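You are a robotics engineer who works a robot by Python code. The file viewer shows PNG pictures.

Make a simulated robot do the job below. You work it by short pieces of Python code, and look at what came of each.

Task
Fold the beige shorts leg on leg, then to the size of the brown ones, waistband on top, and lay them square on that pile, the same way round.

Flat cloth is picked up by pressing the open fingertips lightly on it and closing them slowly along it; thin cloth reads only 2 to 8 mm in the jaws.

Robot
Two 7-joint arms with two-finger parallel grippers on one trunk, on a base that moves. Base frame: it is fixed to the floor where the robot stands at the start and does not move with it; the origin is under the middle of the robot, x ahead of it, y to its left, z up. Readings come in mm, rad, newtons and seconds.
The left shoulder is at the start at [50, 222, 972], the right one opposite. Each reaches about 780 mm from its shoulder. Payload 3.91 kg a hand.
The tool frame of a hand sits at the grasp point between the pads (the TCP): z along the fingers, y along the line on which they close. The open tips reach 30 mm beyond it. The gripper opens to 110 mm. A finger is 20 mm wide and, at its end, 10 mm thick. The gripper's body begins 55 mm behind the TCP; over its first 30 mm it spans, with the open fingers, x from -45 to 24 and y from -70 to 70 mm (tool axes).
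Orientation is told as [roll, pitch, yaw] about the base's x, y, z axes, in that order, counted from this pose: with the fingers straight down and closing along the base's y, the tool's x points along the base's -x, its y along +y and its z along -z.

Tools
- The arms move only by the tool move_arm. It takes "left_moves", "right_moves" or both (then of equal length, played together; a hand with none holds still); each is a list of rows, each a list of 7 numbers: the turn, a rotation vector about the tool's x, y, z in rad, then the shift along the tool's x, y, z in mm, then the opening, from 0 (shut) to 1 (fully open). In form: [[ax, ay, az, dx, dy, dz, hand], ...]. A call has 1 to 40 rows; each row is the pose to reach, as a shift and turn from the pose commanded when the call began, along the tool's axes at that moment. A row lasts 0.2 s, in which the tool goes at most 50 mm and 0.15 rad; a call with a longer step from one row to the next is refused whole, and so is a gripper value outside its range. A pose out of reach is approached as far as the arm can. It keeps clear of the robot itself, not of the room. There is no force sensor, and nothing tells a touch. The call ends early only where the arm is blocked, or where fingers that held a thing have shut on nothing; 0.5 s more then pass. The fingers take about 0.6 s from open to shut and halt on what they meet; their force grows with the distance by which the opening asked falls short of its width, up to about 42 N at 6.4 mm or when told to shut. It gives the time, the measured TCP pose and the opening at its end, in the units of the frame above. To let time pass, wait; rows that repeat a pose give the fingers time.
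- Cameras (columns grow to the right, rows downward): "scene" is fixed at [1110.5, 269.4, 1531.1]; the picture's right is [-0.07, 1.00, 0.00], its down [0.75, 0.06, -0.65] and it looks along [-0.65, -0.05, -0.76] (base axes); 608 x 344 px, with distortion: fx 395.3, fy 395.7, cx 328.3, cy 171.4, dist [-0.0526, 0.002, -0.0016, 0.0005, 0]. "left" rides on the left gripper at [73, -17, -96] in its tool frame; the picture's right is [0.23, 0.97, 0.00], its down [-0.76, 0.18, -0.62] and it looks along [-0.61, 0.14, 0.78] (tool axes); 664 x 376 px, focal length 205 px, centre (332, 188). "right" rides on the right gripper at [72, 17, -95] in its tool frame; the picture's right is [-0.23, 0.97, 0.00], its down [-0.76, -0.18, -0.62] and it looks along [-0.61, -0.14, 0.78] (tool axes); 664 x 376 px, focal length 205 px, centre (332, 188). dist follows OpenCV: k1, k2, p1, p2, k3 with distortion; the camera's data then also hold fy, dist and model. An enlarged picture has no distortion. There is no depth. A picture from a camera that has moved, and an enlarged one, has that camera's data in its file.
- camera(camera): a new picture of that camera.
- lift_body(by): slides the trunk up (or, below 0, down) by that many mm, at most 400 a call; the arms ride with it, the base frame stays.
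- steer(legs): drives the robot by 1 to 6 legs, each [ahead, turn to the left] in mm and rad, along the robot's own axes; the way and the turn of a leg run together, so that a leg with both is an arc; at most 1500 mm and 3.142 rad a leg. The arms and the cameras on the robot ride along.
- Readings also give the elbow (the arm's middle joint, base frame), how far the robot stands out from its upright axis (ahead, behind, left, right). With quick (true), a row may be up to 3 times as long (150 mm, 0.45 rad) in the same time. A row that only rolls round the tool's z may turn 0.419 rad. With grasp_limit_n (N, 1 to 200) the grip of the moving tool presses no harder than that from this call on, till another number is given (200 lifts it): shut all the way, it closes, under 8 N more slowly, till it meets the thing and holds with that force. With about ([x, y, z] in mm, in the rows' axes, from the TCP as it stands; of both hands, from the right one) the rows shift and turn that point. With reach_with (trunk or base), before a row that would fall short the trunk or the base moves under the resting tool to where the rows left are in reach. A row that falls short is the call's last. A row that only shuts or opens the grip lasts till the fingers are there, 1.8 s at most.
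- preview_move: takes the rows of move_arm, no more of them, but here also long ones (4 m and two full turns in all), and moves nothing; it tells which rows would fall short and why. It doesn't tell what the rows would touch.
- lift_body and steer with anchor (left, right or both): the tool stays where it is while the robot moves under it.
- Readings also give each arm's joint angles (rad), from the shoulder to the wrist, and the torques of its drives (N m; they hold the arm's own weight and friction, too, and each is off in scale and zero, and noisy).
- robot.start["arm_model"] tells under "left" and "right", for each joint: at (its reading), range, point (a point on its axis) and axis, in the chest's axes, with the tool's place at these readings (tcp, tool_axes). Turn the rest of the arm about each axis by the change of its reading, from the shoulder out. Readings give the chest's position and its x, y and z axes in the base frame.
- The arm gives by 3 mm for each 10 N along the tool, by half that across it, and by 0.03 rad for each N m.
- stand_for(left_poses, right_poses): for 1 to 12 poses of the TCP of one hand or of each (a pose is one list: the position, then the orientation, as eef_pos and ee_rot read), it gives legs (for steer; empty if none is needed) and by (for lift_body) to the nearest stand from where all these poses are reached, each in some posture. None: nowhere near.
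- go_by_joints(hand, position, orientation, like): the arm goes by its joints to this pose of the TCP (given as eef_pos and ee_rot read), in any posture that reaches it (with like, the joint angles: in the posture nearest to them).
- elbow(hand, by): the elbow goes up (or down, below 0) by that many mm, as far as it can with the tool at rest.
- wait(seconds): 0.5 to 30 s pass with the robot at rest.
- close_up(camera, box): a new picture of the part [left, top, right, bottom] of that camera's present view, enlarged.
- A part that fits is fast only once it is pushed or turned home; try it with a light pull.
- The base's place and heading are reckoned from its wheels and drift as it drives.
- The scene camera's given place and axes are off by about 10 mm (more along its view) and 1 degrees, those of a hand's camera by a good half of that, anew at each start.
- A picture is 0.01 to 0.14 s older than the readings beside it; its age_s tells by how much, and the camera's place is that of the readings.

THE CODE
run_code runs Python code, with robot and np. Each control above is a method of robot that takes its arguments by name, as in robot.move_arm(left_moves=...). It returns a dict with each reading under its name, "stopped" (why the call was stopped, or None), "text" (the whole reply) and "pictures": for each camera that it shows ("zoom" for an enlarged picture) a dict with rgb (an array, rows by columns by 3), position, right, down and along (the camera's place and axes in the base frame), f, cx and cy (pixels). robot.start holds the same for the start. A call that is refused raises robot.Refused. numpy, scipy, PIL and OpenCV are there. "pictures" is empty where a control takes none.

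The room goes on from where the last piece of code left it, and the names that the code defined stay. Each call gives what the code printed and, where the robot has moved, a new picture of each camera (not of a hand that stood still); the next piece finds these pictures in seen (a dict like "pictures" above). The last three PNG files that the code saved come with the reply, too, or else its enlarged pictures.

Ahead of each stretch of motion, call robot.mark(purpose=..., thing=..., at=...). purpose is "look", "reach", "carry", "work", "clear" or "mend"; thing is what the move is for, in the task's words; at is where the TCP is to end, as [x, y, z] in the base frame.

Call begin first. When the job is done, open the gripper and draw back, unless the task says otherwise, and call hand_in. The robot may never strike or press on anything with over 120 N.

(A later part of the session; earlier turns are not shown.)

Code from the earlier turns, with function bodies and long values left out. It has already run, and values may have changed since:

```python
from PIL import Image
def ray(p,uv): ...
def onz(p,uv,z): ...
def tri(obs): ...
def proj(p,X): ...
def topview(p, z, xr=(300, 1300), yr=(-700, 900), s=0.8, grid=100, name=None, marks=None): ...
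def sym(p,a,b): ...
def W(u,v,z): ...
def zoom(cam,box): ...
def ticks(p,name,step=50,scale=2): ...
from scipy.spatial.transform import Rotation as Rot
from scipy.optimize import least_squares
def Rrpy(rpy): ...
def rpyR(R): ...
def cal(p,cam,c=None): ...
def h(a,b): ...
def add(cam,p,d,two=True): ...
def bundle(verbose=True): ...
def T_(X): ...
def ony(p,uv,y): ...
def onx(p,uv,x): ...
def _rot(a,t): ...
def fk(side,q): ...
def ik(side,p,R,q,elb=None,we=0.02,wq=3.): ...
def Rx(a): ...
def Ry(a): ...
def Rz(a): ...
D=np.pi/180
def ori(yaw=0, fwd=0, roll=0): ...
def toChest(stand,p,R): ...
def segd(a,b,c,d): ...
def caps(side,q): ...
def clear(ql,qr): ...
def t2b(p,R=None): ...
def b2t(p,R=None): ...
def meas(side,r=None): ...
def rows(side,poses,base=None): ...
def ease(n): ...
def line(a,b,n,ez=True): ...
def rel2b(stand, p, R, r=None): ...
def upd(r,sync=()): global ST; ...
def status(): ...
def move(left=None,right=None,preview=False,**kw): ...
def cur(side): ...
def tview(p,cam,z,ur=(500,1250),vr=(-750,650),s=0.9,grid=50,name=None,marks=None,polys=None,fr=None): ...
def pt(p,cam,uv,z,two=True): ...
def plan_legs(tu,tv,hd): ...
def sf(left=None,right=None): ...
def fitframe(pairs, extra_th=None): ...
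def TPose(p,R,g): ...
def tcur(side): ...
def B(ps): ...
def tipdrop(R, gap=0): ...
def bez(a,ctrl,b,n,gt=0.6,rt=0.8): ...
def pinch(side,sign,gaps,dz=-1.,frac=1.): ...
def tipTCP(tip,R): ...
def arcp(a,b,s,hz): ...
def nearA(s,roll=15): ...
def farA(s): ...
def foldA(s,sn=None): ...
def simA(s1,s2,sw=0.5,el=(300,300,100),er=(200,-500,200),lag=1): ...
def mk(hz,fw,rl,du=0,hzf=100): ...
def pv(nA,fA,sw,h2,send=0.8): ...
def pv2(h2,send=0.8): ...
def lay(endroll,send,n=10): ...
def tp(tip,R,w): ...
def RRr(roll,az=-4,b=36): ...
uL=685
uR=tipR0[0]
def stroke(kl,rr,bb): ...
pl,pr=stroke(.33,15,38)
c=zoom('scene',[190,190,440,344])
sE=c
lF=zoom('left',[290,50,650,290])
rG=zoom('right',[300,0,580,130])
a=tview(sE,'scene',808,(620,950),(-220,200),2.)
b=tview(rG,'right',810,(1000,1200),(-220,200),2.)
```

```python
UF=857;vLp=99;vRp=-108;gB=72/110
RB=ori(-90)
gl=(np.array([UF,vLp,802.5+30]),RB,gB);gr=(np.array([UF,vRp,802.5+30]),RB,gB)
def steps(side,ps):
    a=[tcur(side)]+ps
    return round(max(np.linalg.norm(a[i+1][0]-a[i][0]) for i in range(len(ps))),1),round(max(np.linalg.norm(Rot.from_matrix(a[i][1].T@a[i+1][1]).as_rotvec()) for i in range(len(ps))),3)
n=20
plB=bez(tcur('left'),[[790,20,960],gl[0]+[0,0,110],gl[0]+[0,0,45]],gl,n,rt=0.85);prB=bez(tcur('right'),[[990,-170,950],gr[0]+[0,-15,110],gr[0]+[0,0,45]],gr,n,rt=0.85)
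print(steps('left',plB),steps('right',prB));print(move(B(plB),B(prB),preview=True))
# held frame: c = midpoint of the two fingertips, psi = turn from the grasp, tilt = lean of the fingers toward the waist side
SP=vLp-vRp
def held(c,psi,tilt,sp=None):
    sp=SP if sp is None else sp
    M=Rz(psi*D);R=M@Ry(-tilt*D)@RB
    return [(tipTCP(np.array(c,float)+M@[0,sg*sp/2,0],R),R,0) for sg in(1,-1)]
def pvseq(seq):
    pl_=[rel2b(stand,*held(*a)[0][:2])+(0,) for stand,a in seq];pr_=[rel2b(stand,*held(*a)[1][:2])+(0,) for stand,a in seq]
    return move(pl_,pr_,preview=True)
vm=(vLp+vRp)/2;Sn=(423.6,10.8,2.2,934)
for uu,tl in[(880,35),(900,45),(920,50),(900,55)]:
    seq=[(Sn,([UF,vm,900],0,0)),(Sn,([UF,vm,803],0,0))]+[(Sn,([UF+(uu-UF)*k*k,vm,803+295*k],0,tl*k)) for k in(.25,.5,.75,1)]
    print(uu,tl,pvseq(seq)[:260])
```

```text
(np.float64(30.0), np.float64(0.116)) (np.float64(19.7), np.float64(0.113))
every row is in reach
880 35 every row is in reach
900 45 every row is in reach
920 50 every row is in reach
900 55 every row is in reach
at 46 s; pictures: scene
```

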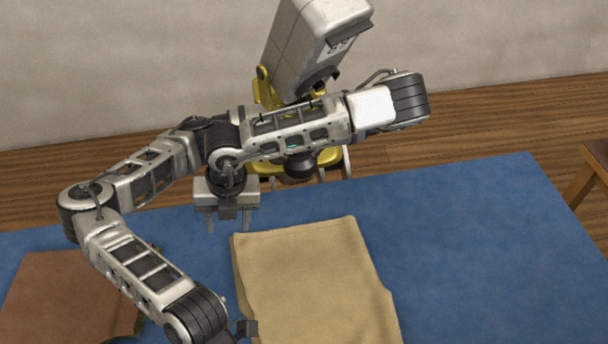

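```python
Pw=np.array([654.,-331,0]);PSI=85.7
e2=Rz((PSI-90)*D)@[1,0,0];e1=Rz((PSI-90)*D)@[0,-1,0]
def pc(t,z,w=140.5): return Pw+e1*t+e2*w+[0,0,z]
for Sf,te in [((375,-410,-10,1114),20),((375,-410,-10,1114),30),((365,-430,-5,1114),25),((375,-410,-10,1064),25),((370,-420,-15,1084),30)]:
    hd=Sf[2]
    c0=np.array([Sf[0],Sf[1],0])+Rz(hd*D)@[470,-30,0]+[0,0,1098+Sf[3]-934]
    seq=[(Sn,([UF,vm,900],0,0)),(Sn,([900,vm,1098],0,45)),(Sf,(c0,hd-2,45)),(Sf,((c0+pc(-40,1130))/2,(hd+PSI)/2,40)),(Sf,(pc(-40,1110),PSI,35)),(Sf,(pc(75,1026),PSI,30)),(Sf,(pc(160,960),PSI,te)),(Sf,(pc(235,860),PSI,te))]
    print(Sf,te,pvseq(seq)[:420])
```

```text
(375, -410, -10, 1114) 20 every row is in reach
(375, -410, -10, 1114) 30 left hand would fall short: row 8 (row 8: joint 2, 6 at its end (1 is at the shoulder); short by 14.0 mm and 0.0 rad; no clear posture reaches the last pose from here; it does with the tool turned by [-0.244, -0.105, 0.0] rad about the base axes; with reach_with the robot looks for a place from which the rows are in reach)
(365, -430, -5, 1114) 25 every row is in reach
(375, -410, -10, 1064) 25 right hand would fall short: row 5 (row 5: joint 2 at its end (1 is at the shoulder); short by 7.0 mm and 0.035 rad; another posture of the arm reaches the last pose; with reach_with the robot looks for a place from which the rows are in reach)
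(370, -420, -15, 1084) 30 right hand would fall short: row 5, 6 (row 5: joint 2 at its end (1 is at the shoulder); short by 32.0 mm and 0.122 rad; another posture of the arm reaches the last pose; with reach_with the robot looks for a place from which the rows are in reach)
at 46 s; pictures: scene
```

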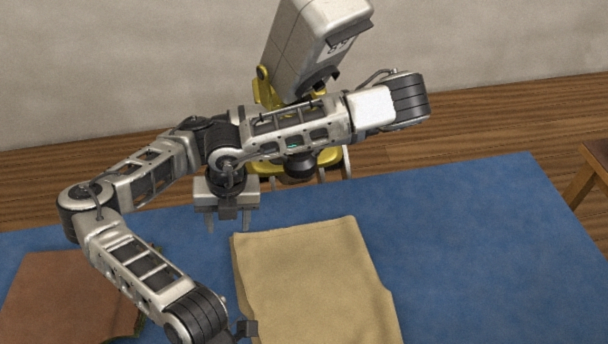

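```python
plB=bez(tcur('left'),[[790,20,960],gl[0]+[0,0,110],gl[0]+[0,0,45]],gl,17,rt=0.88);prB=bez(tcur('right'),[[990,-170,950],gr[0]+[0,-15,110],gr[0]+[0,0,45]],gr,17,rt=0.88)
print(steps('left',plB),steps('right',prB));print(move(B(plB),B(prB),preview=True))
robot.mark(purpose='reach',thing='beige shorts',at=[float(a) for a in t2b(gr[0])])
r=move(B(plB),B(prB));status()
a=zoom('left',[180,60,500,241]);ticks(a,'a.png');b=zoom('right',[180,60,500,241]);ticks(b,'b.png');c=zoom('scene',[190,190,440,344]);ticks(c,'c.png')
```

```text
(np.float64(35.4), np.float64(0.132)) (np.float64(23.2), np.float64(0.129))
every row is in reach
left tab [857.2  98.8 835.1] err [ 0.2 -0.1  2.6] rot 0.005 grip 71.8 q [ 1.92  0.46 -1.72  1.67  1.88 -1.54 -0.41] elb [ 724.  355. 1026.]
right tab [ 857.4 -106.8  834.9] err [0.  1.3 2.4] rot 0.004 grip 70.0 q [ 2.08  0.6  -1.92  1.78 -1.17  1.44 -0.46] elb [ 714. -356. 1052.]
base [423.6  10.7   0. ] 2.2 chest z 933.8 t 49.5
at 50 s; pictures: scene, right, left, a.png, b.png, c.png
```

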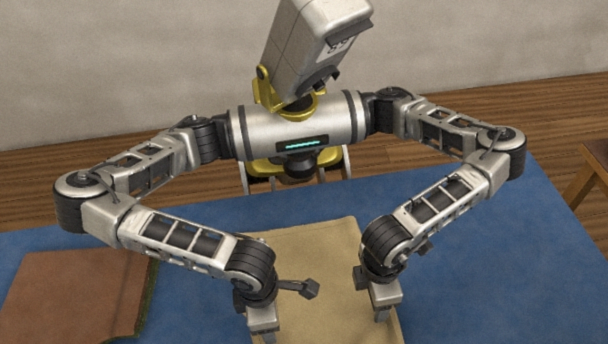

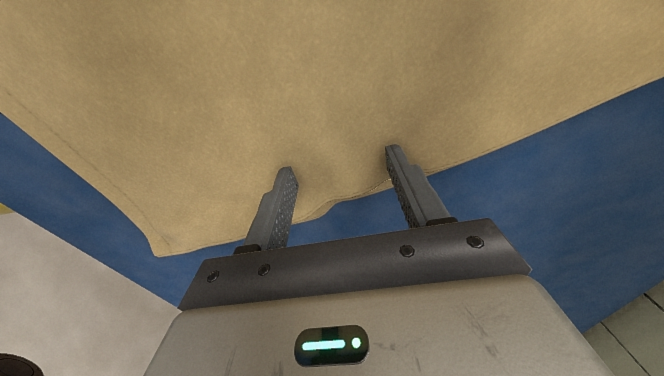

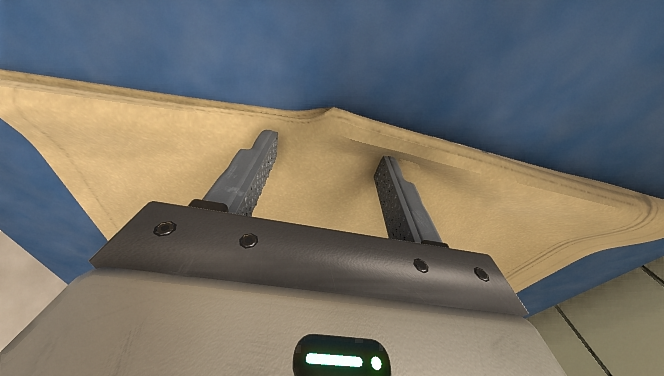

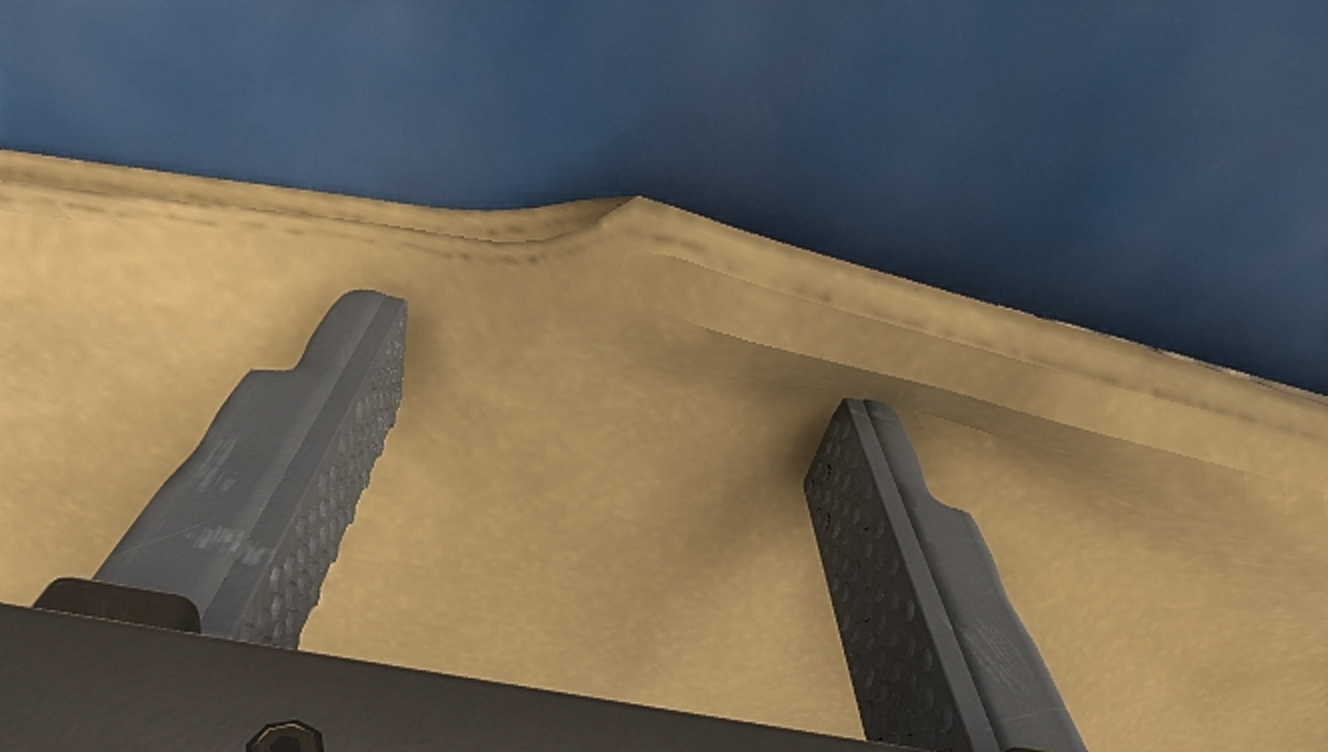

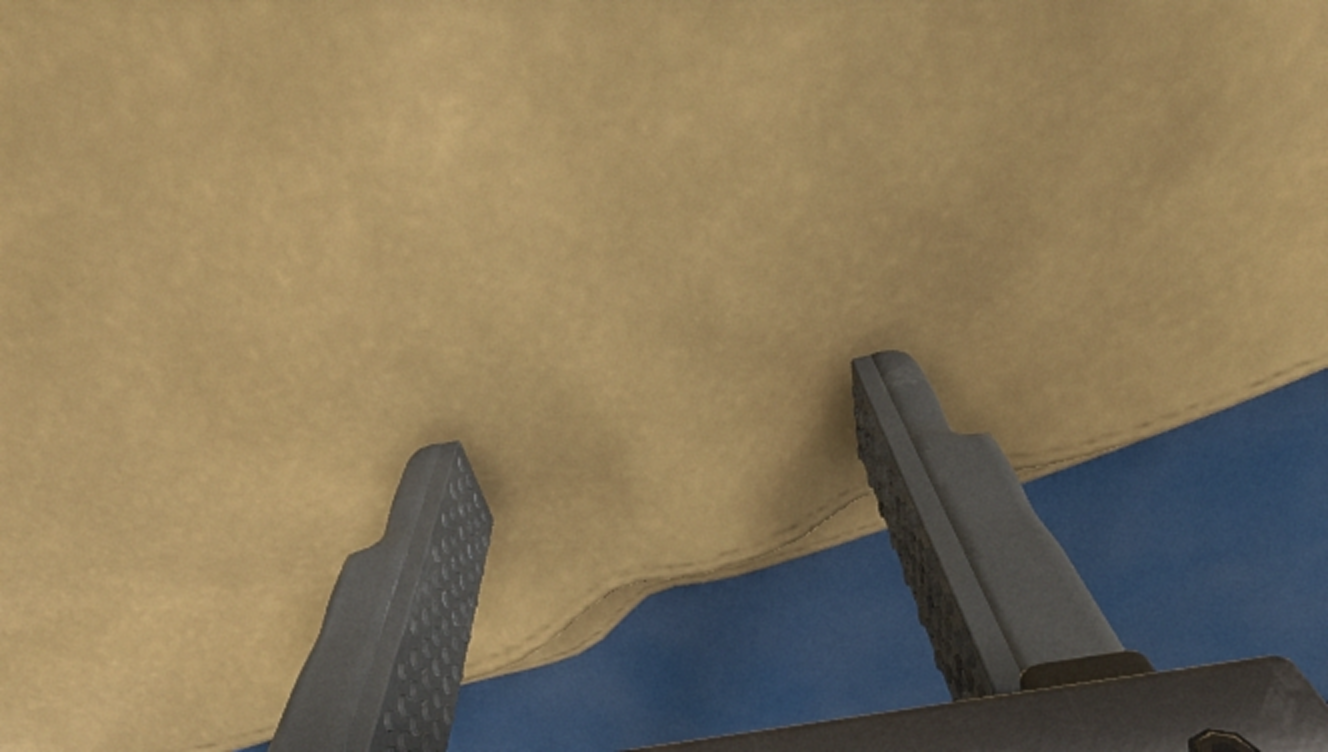

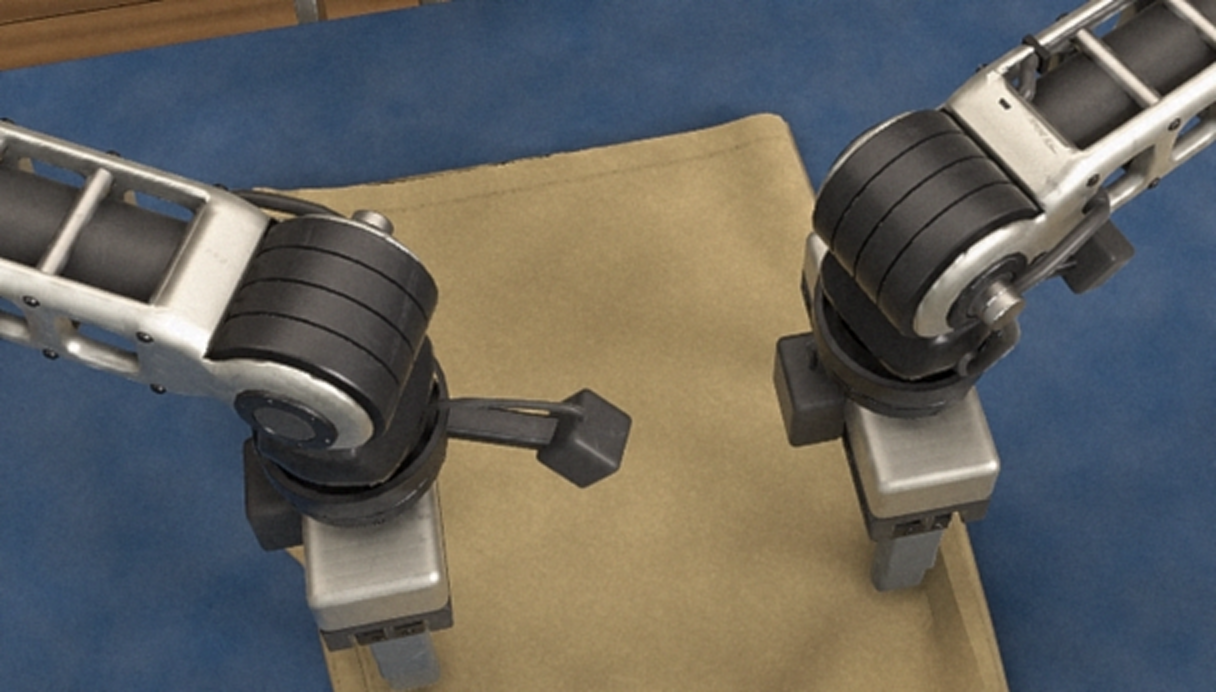

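```python
gaps=[66,59,52,45,38,31,24,17,12,0,0]
robot.mark(purpose='work',thing='beige shorts',at=[float(a) for a in t2b(gr[0])])
r=move(B(pinch('left',0,gaps,dz=0)),B(pinch('right',0,gaps,dz=0)));status()
a=zoom('left',[180,60,500,241]);ticks(a,'a.png');b=zoom('right',[180,60,500,241]);ticks(b,'b.png');c=zoom('scene',[190,190,440,344]);ticks(c,'c.png')
```

```text
left tab [856.4  98.7 835.4] err [-0.5 -0.4  2.9] rot 0.006 grip 6.8 q [ 1.92  0.46 -1.72  1.68  1.88 -1.55 -0.41] elb [ 724.  355. 1025.]
right tab [ 857.1 -106.7  836.3] err [-0.3  1.3  3.8] rot 0.008 grip 7.8 q [ 2.08  0.6  -1.92  1.78 -1.17  1.44 -0.46] elb [ 714. -357. 1052.]
base [423.6  10.7   0. ] 2.2 chest z 933.6 t 53.8
at 54 s; pictures: scene, right, left, a.png, b.png, c.png
```

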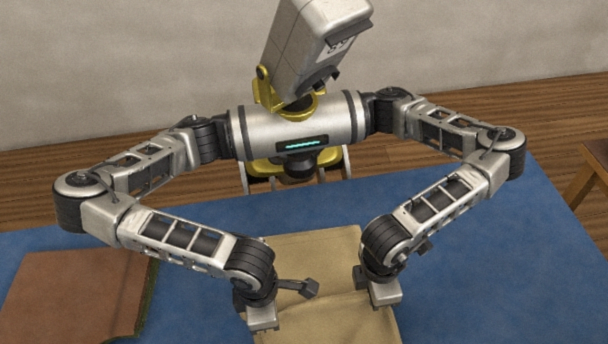

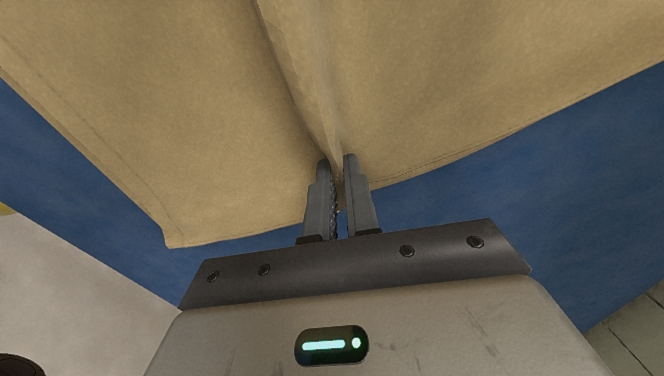

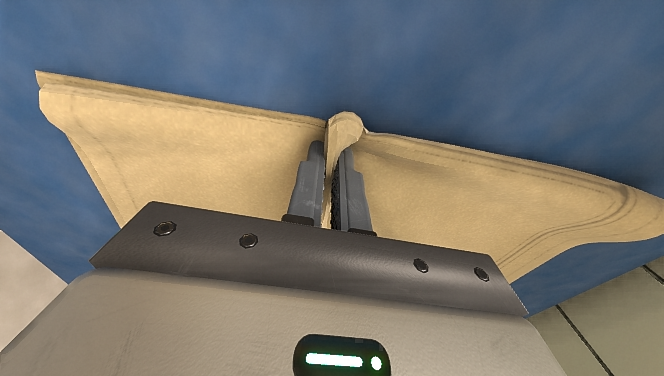

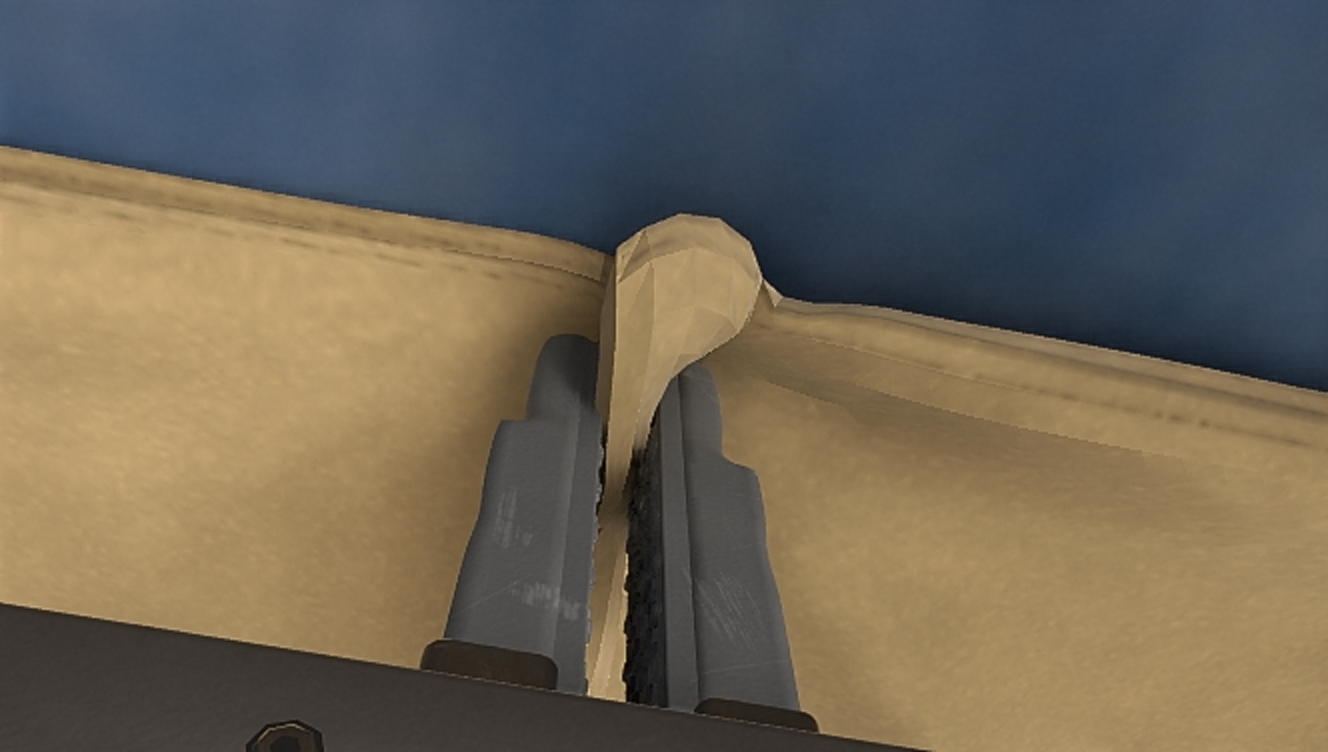

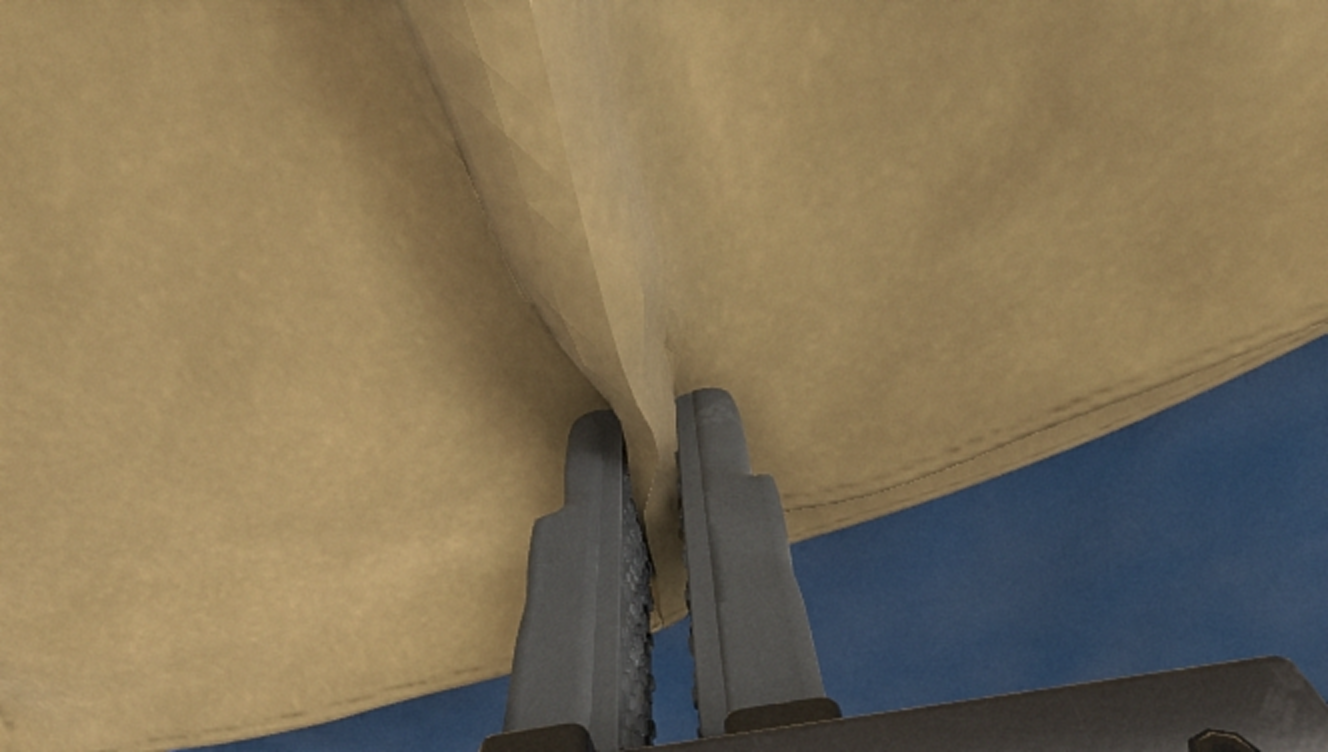

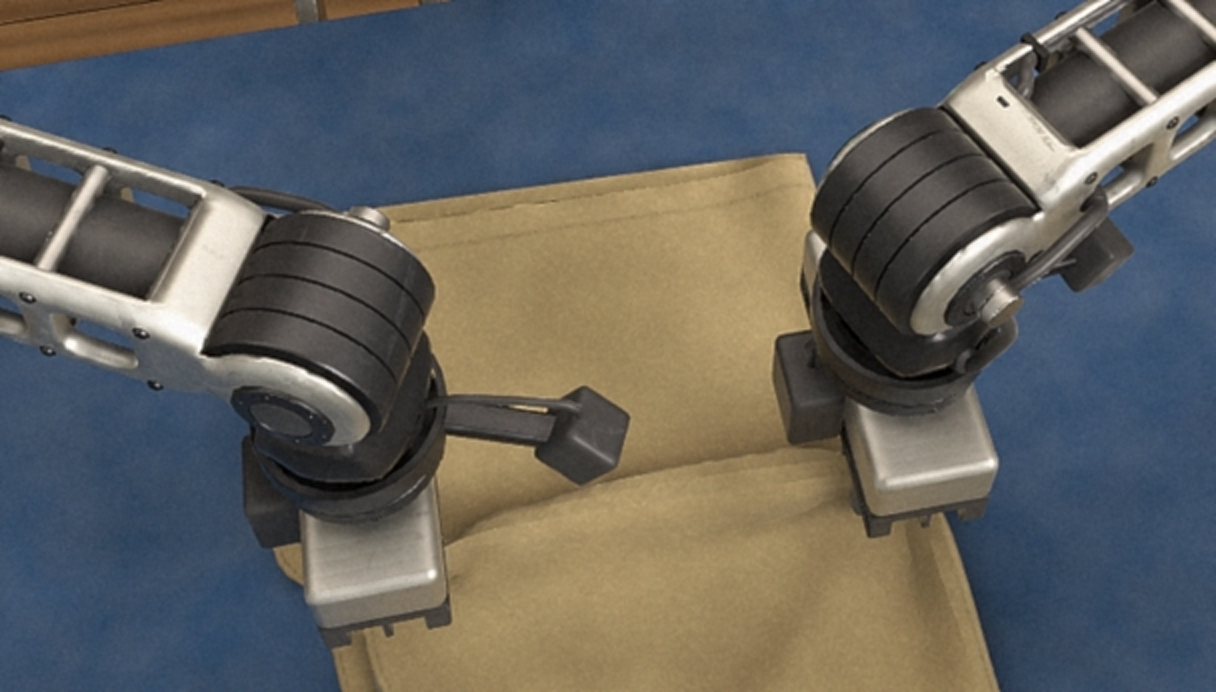

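```python
def liftpose(k): return ([UF+38*k*k,vm,805+293*k],0,40*k)
ks=0.4*ease(7)
pl=[held(*liftpose(k))[0] for k in ks];pr=[held(*liftpose(k))[1] for k in ks]
print(move(B(pl),B(pr),preview=True))
robot.mark(purpose='work',thing='beige shorts',at=[float(a) for a in t2b(held(*liftpose(1))[1][0])])
r=move(B(pl),B(pr));status()
c=zoom('scene',[190,190,440,344]);ticks(c,'c.png')
```

```text
every row is in reach
left tab [854.7  99.5 951.2] err [-0.3  0.5  0.2] rot 0.003 grip 6.5 q [ 2.16  0.48 -1.63  1.72  1.86 -1.61 -0.37] elb [ 691.  360. 1084.]
right tab [ 854.9 -106.9  951.5] err [-0.2  1.1  0.5] rot 0.002 grip 7.5 q [ 2.32  0.63 -1.82  1.82 -1.2   1.53 -0.41] elb [ 675. -364. 1102.]
base [423.6  10.7   0. ] 2.2 chest z 933.2 t 55.7
at 56 s; pictures: scene, right, left, c.png
```

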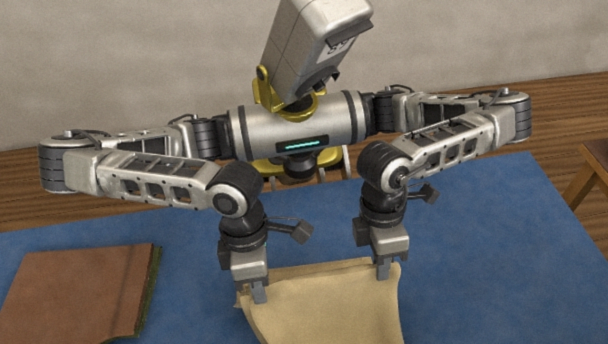

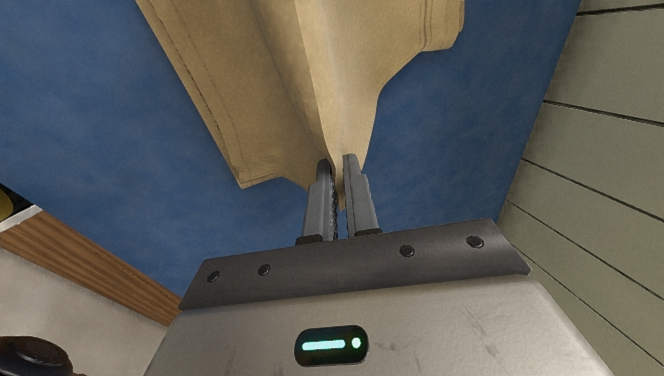

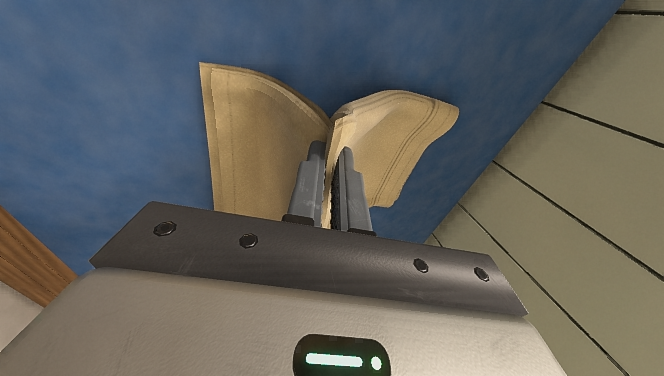

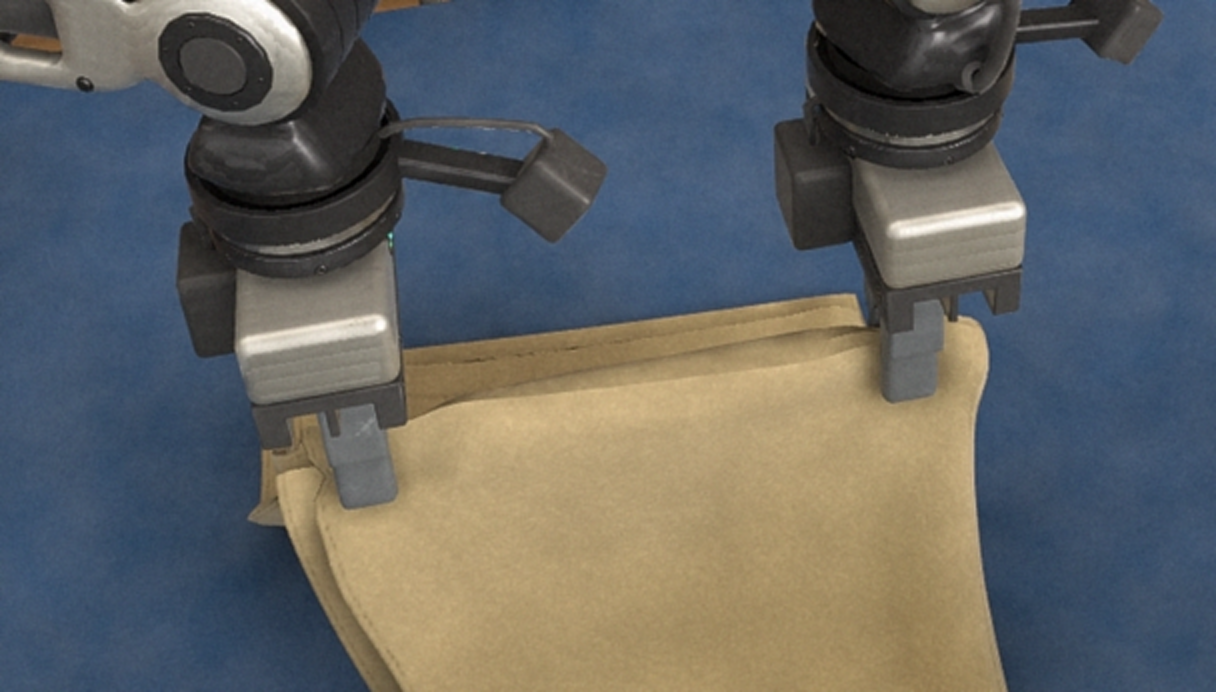

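```python
ks=0.4+0.55*ease(8)
pl=[held(*liftpose(k))[0] for k in ks];pr=[held(*liftpose(k))[1] for k in ks]
print(move(B(pl),B(pr),preview=True))
r=move(B(pl),B(pr));status()
sG=zoom('scene',[190,170,440,344]);ticks(sG,'c.png')
```

```text
every row is in reach
left tab [ 872.9   99.6 1106.5] err [-0.1  0.6 -0.5] rot 0.007 grip 6.5 q [ 2.39  0.42 -1.53  1.52  1.71 -1.67 -0.48] elb [ 654.  343. 1139.]
right tab [ 874.2 -106.6 1106.8] err [ 0.9  1.7 -0.2] rot 0.003 grip 7.2 q [ 2.55  0.56 -1.73  1.6  -1.32  1.59 -0.52] elb [ 637. -346. 1150.]
base [423.6  10.7   0. ] 2.2 chest z 934.2 t 57.8
at 58 s; pictures: scene, right, left, c.png
```

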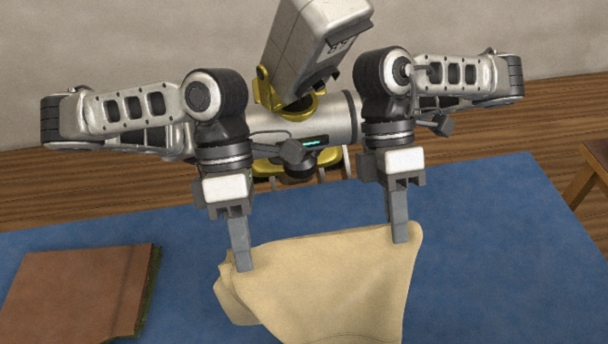

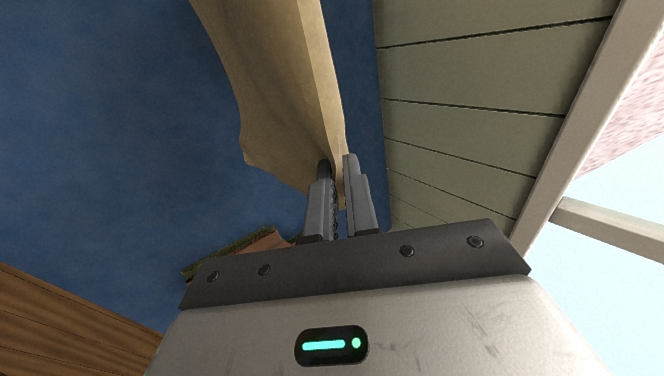

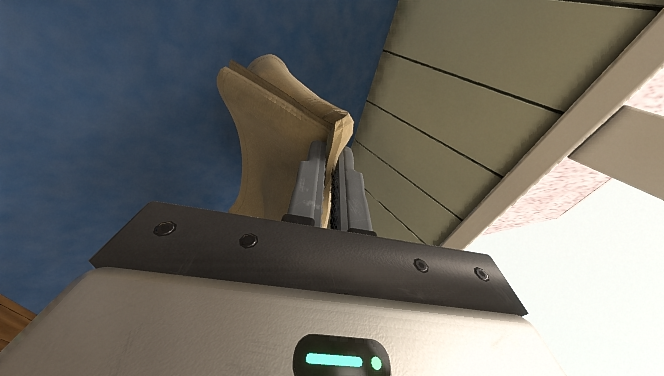

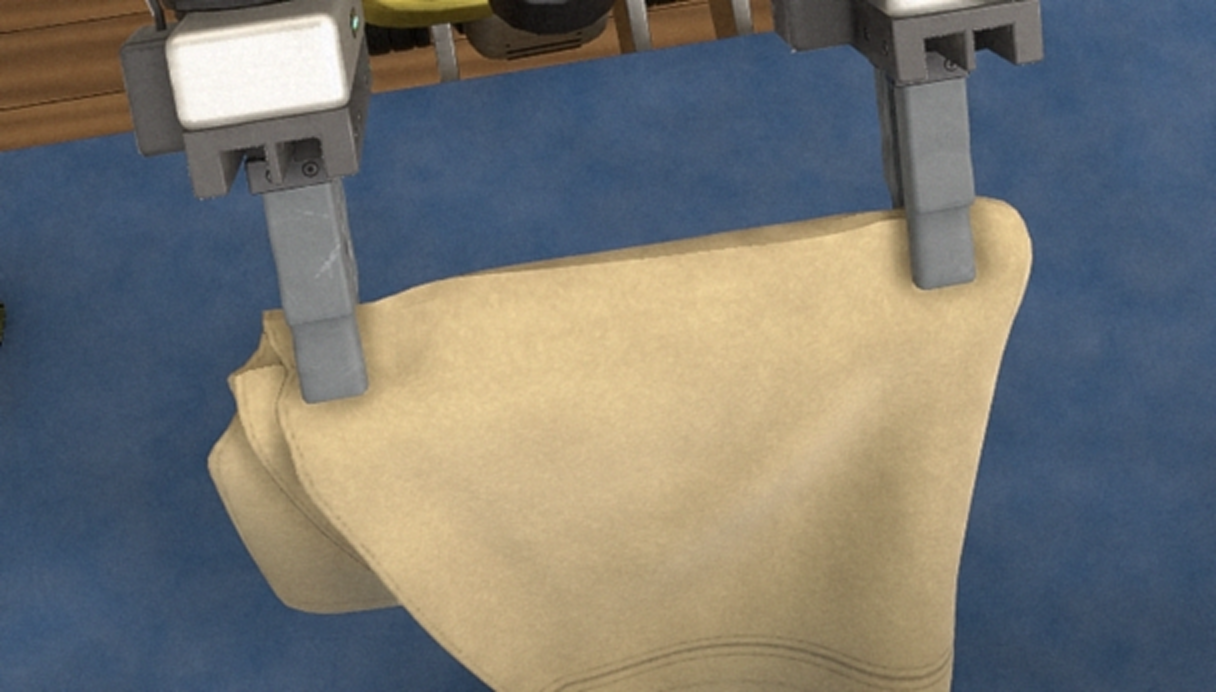

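```python
a=zoom('left',[150,30,470,230]);ticks(a,'a.png');b=zoom('right',[130,0,480,220]);ticks(b,'b.png')
def runlegs(u,v,hd,legs):
    hd*=D;out=[]
    for l,t in legs:
        if abs(t)<1e-6: u+=l*np.cos(hd);v+=l*np.sin(hd)
        else: u+=l/t*(np.sin(hd+t)-np.sin(hd));v+=l/t*(np.cos(hd)-np.cos(hd+t));hd+=t
        out.append((round(u),round(v),round(hd/D,1)))
    return out
print(runlegs(423.6,10.7,2.2,[[-185,0],[0,-82.2*D],[365,0],[125,75*D]]))
```

```text
[(239, 4, 2.2), (239, 4, -80.0), (302, -356, -80.0), (388, -434, -5.0)]
at 62 s; pictures: a.png, b.png
```

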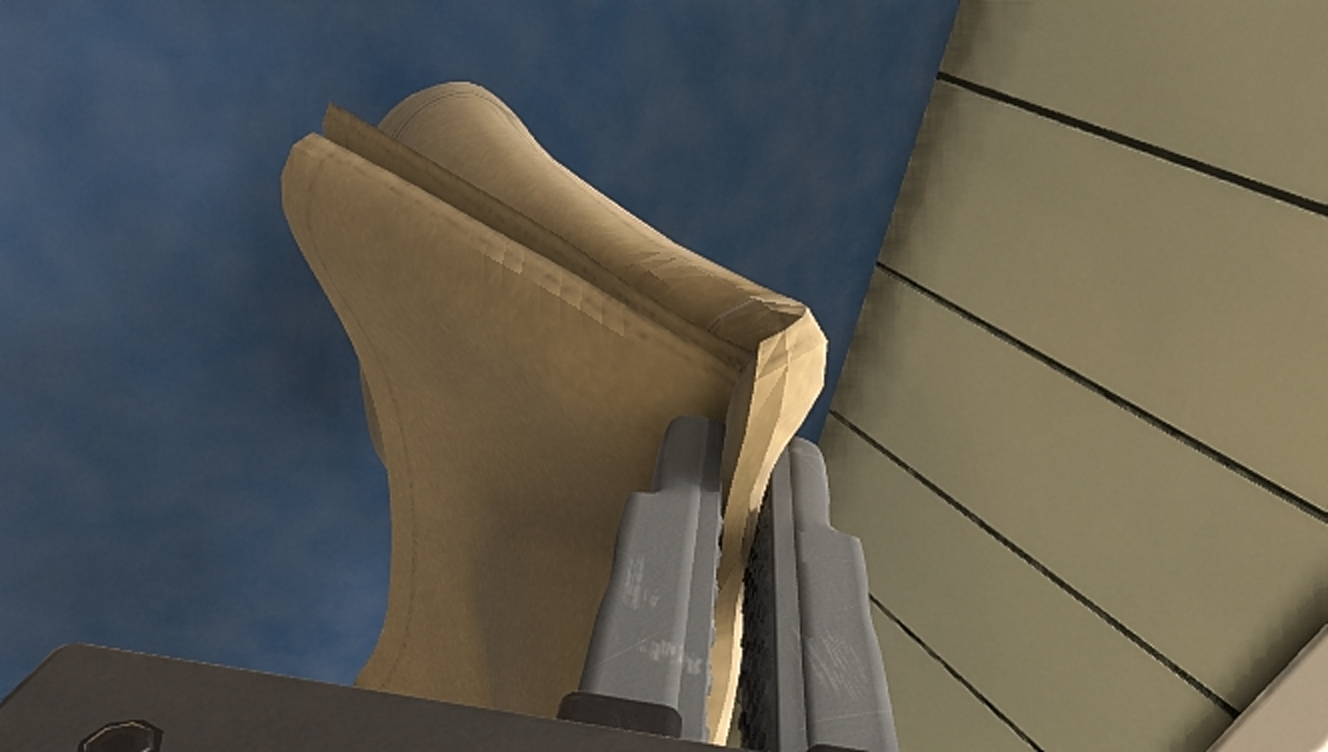

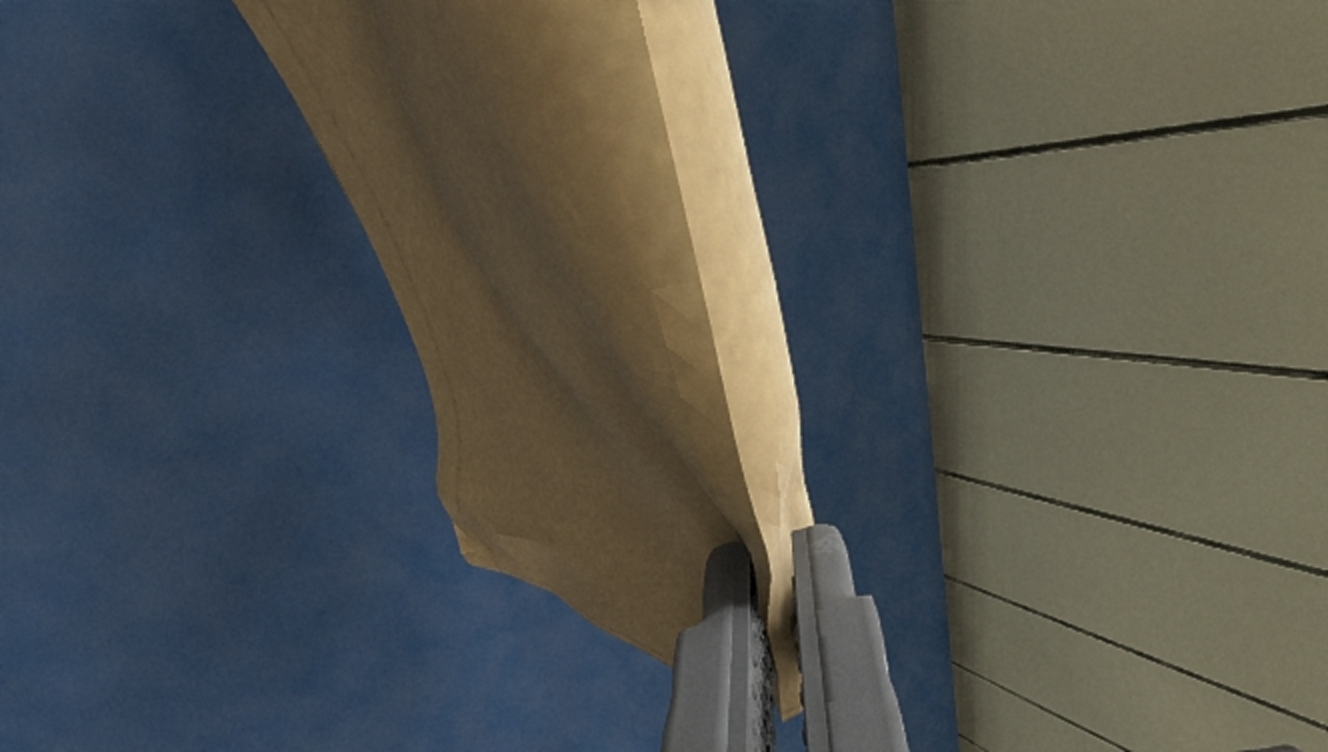

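```python
goal=(362,-428,-5)
def f(x):
    legs=[[-x[0],0],[40*82.2*D,-82.2*D],[x[1],0],[75*75*D,75*D]]
    u,v,hd=423.6,10.7,2.2*D
    for l,t in legs:
        if abs(t)<1e-6: u+=l*np.cos(hd);v+=l*np.sin(hd)
        else: u+=l/t*(np.sin(hd+t)-np.sin(hd));v+=l/t*(np.cos(hd)-np.cos(hd+t));hd+=t
    return [u-goal[0],v-goal[1]]
x=least_squares(f,[200,300]).x
legs=[[-float(x[0]),0.],[float(40*82.2*D),float(-82.2*D)],[float(x[1]),0.],[float(75*75*D),float(75*D)]];print(legs,runlegs(423.6,10.7,2.2,legs))
robot.mark(purpose='carry',thing='beige shorts',at=[float(a) for a in t2b([800,-580,1280])])
r=upd(robot.steer(legs=legs[:1]),('left','right'));status()
if not r['stopped']:
    r=upd(robot.lift_body(by=175),('left','right'));status()
    if not r['stopped']:
        r=upd(robot.steer(legs=legs[1:]),('left','right'));status()
```

```text
[[-229.1234485456505, 0.0], [57.38642580557356, -1.4346606451393389], [340.3597028891297, 0.0], [98.17477042468104, 1.3089969389957472]] [(195, 2, 2.2), (236, -31, -80.0), (295, -366, -80.0), (362, -428, -5.0)]
left tab [ 642.4   93.7 1107. ] err [0. 0. 0.] rot 0.0 grip 6.5 q [ 2.39  0.42 -1.53  1.52  1.71 -1.67 -0.48] elb [ 423.  337. 1139.]
right tab [ 644.4 -112.7 1106.8] err [0. 0. 0.] rot 0.0 grip 7.2 q [ 2.55  0.56 -1.73  1.6  -1.32  1.59 -0.52] elb [ 407. -354. 1150.]
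base [197.9   2.6   0. ] 2.1 chest z 934.2 t 64.0
left tab [ 642.6   93.3 1280.7] err [0. 0. 0.] rot 0.0 grip 6.5 q [ 2.38  0.42 -1.52  1.52  1.71 -1.67 -0.48] elb [ 423.  337. 1313.]
right tab [ 643.7 -112.6 1280.7] err [0. 0. 0.] rot 0.0 grip 7.2 q [ 2.55  0.56 -1.73  1.61 -1.32  1.59 -0.52] elb [ 407. -354. 1325.]
base [196.9   2.2   0. ] 2.0 chest z 1109.2 t 66.8
left tab [ 819.7 -383.7 1281.6] err [0. 0. 0.] rot 0.0 grip 6.5 q [ 2.38  0.42 -1.52  1.52  1.71 -1.67 -0.48] elb [ 631. -116. 1313.]
right tab [ 797.2 -588.4 1281.9] err [0. 0. 0.] rot 0.0 grip 6.8 q [ 2.54  0.56 -1.73  1.6  -1.31  1.59 -0.53] elb [ 534. -799. 1324.]
base [ 366.  -420.7    0. ] -4.6 chest z 1109.3 t 76.1
at 76 s; pictures: scene, right, left
```

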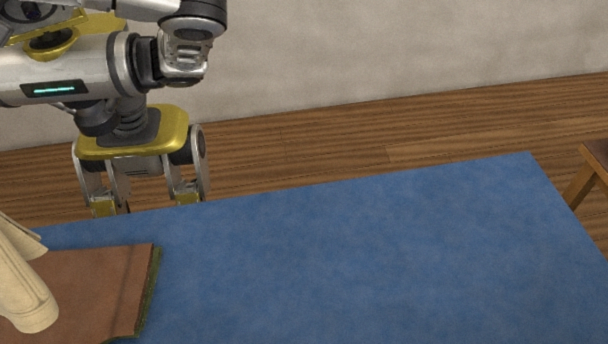

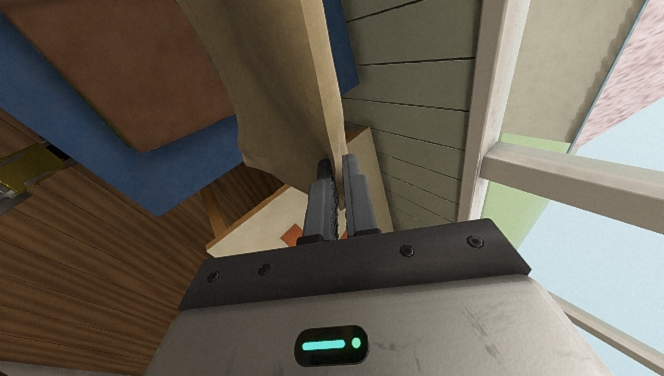

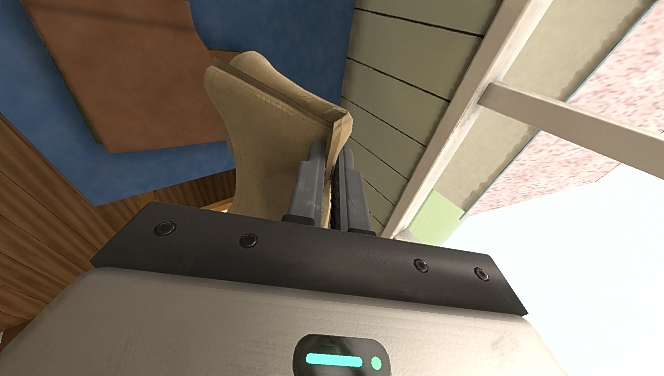

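```python
lG=zoom('left',[0,0,380,215]);ticks(lG,'a.png');rH=zoom('right',[0,0,400,226]);ticks(rH,'b.png')
a=tview(lG,'left',825,(520,1000),(-760,-280),1.4);b=tview(rH,'right',825,(520,1000),(-760,-280),1.4)
Image.fromarray(np.hstack([a,b])).save('c.png')
```

```text
at 79 s; pictures: a.png, b.png, c.png
```

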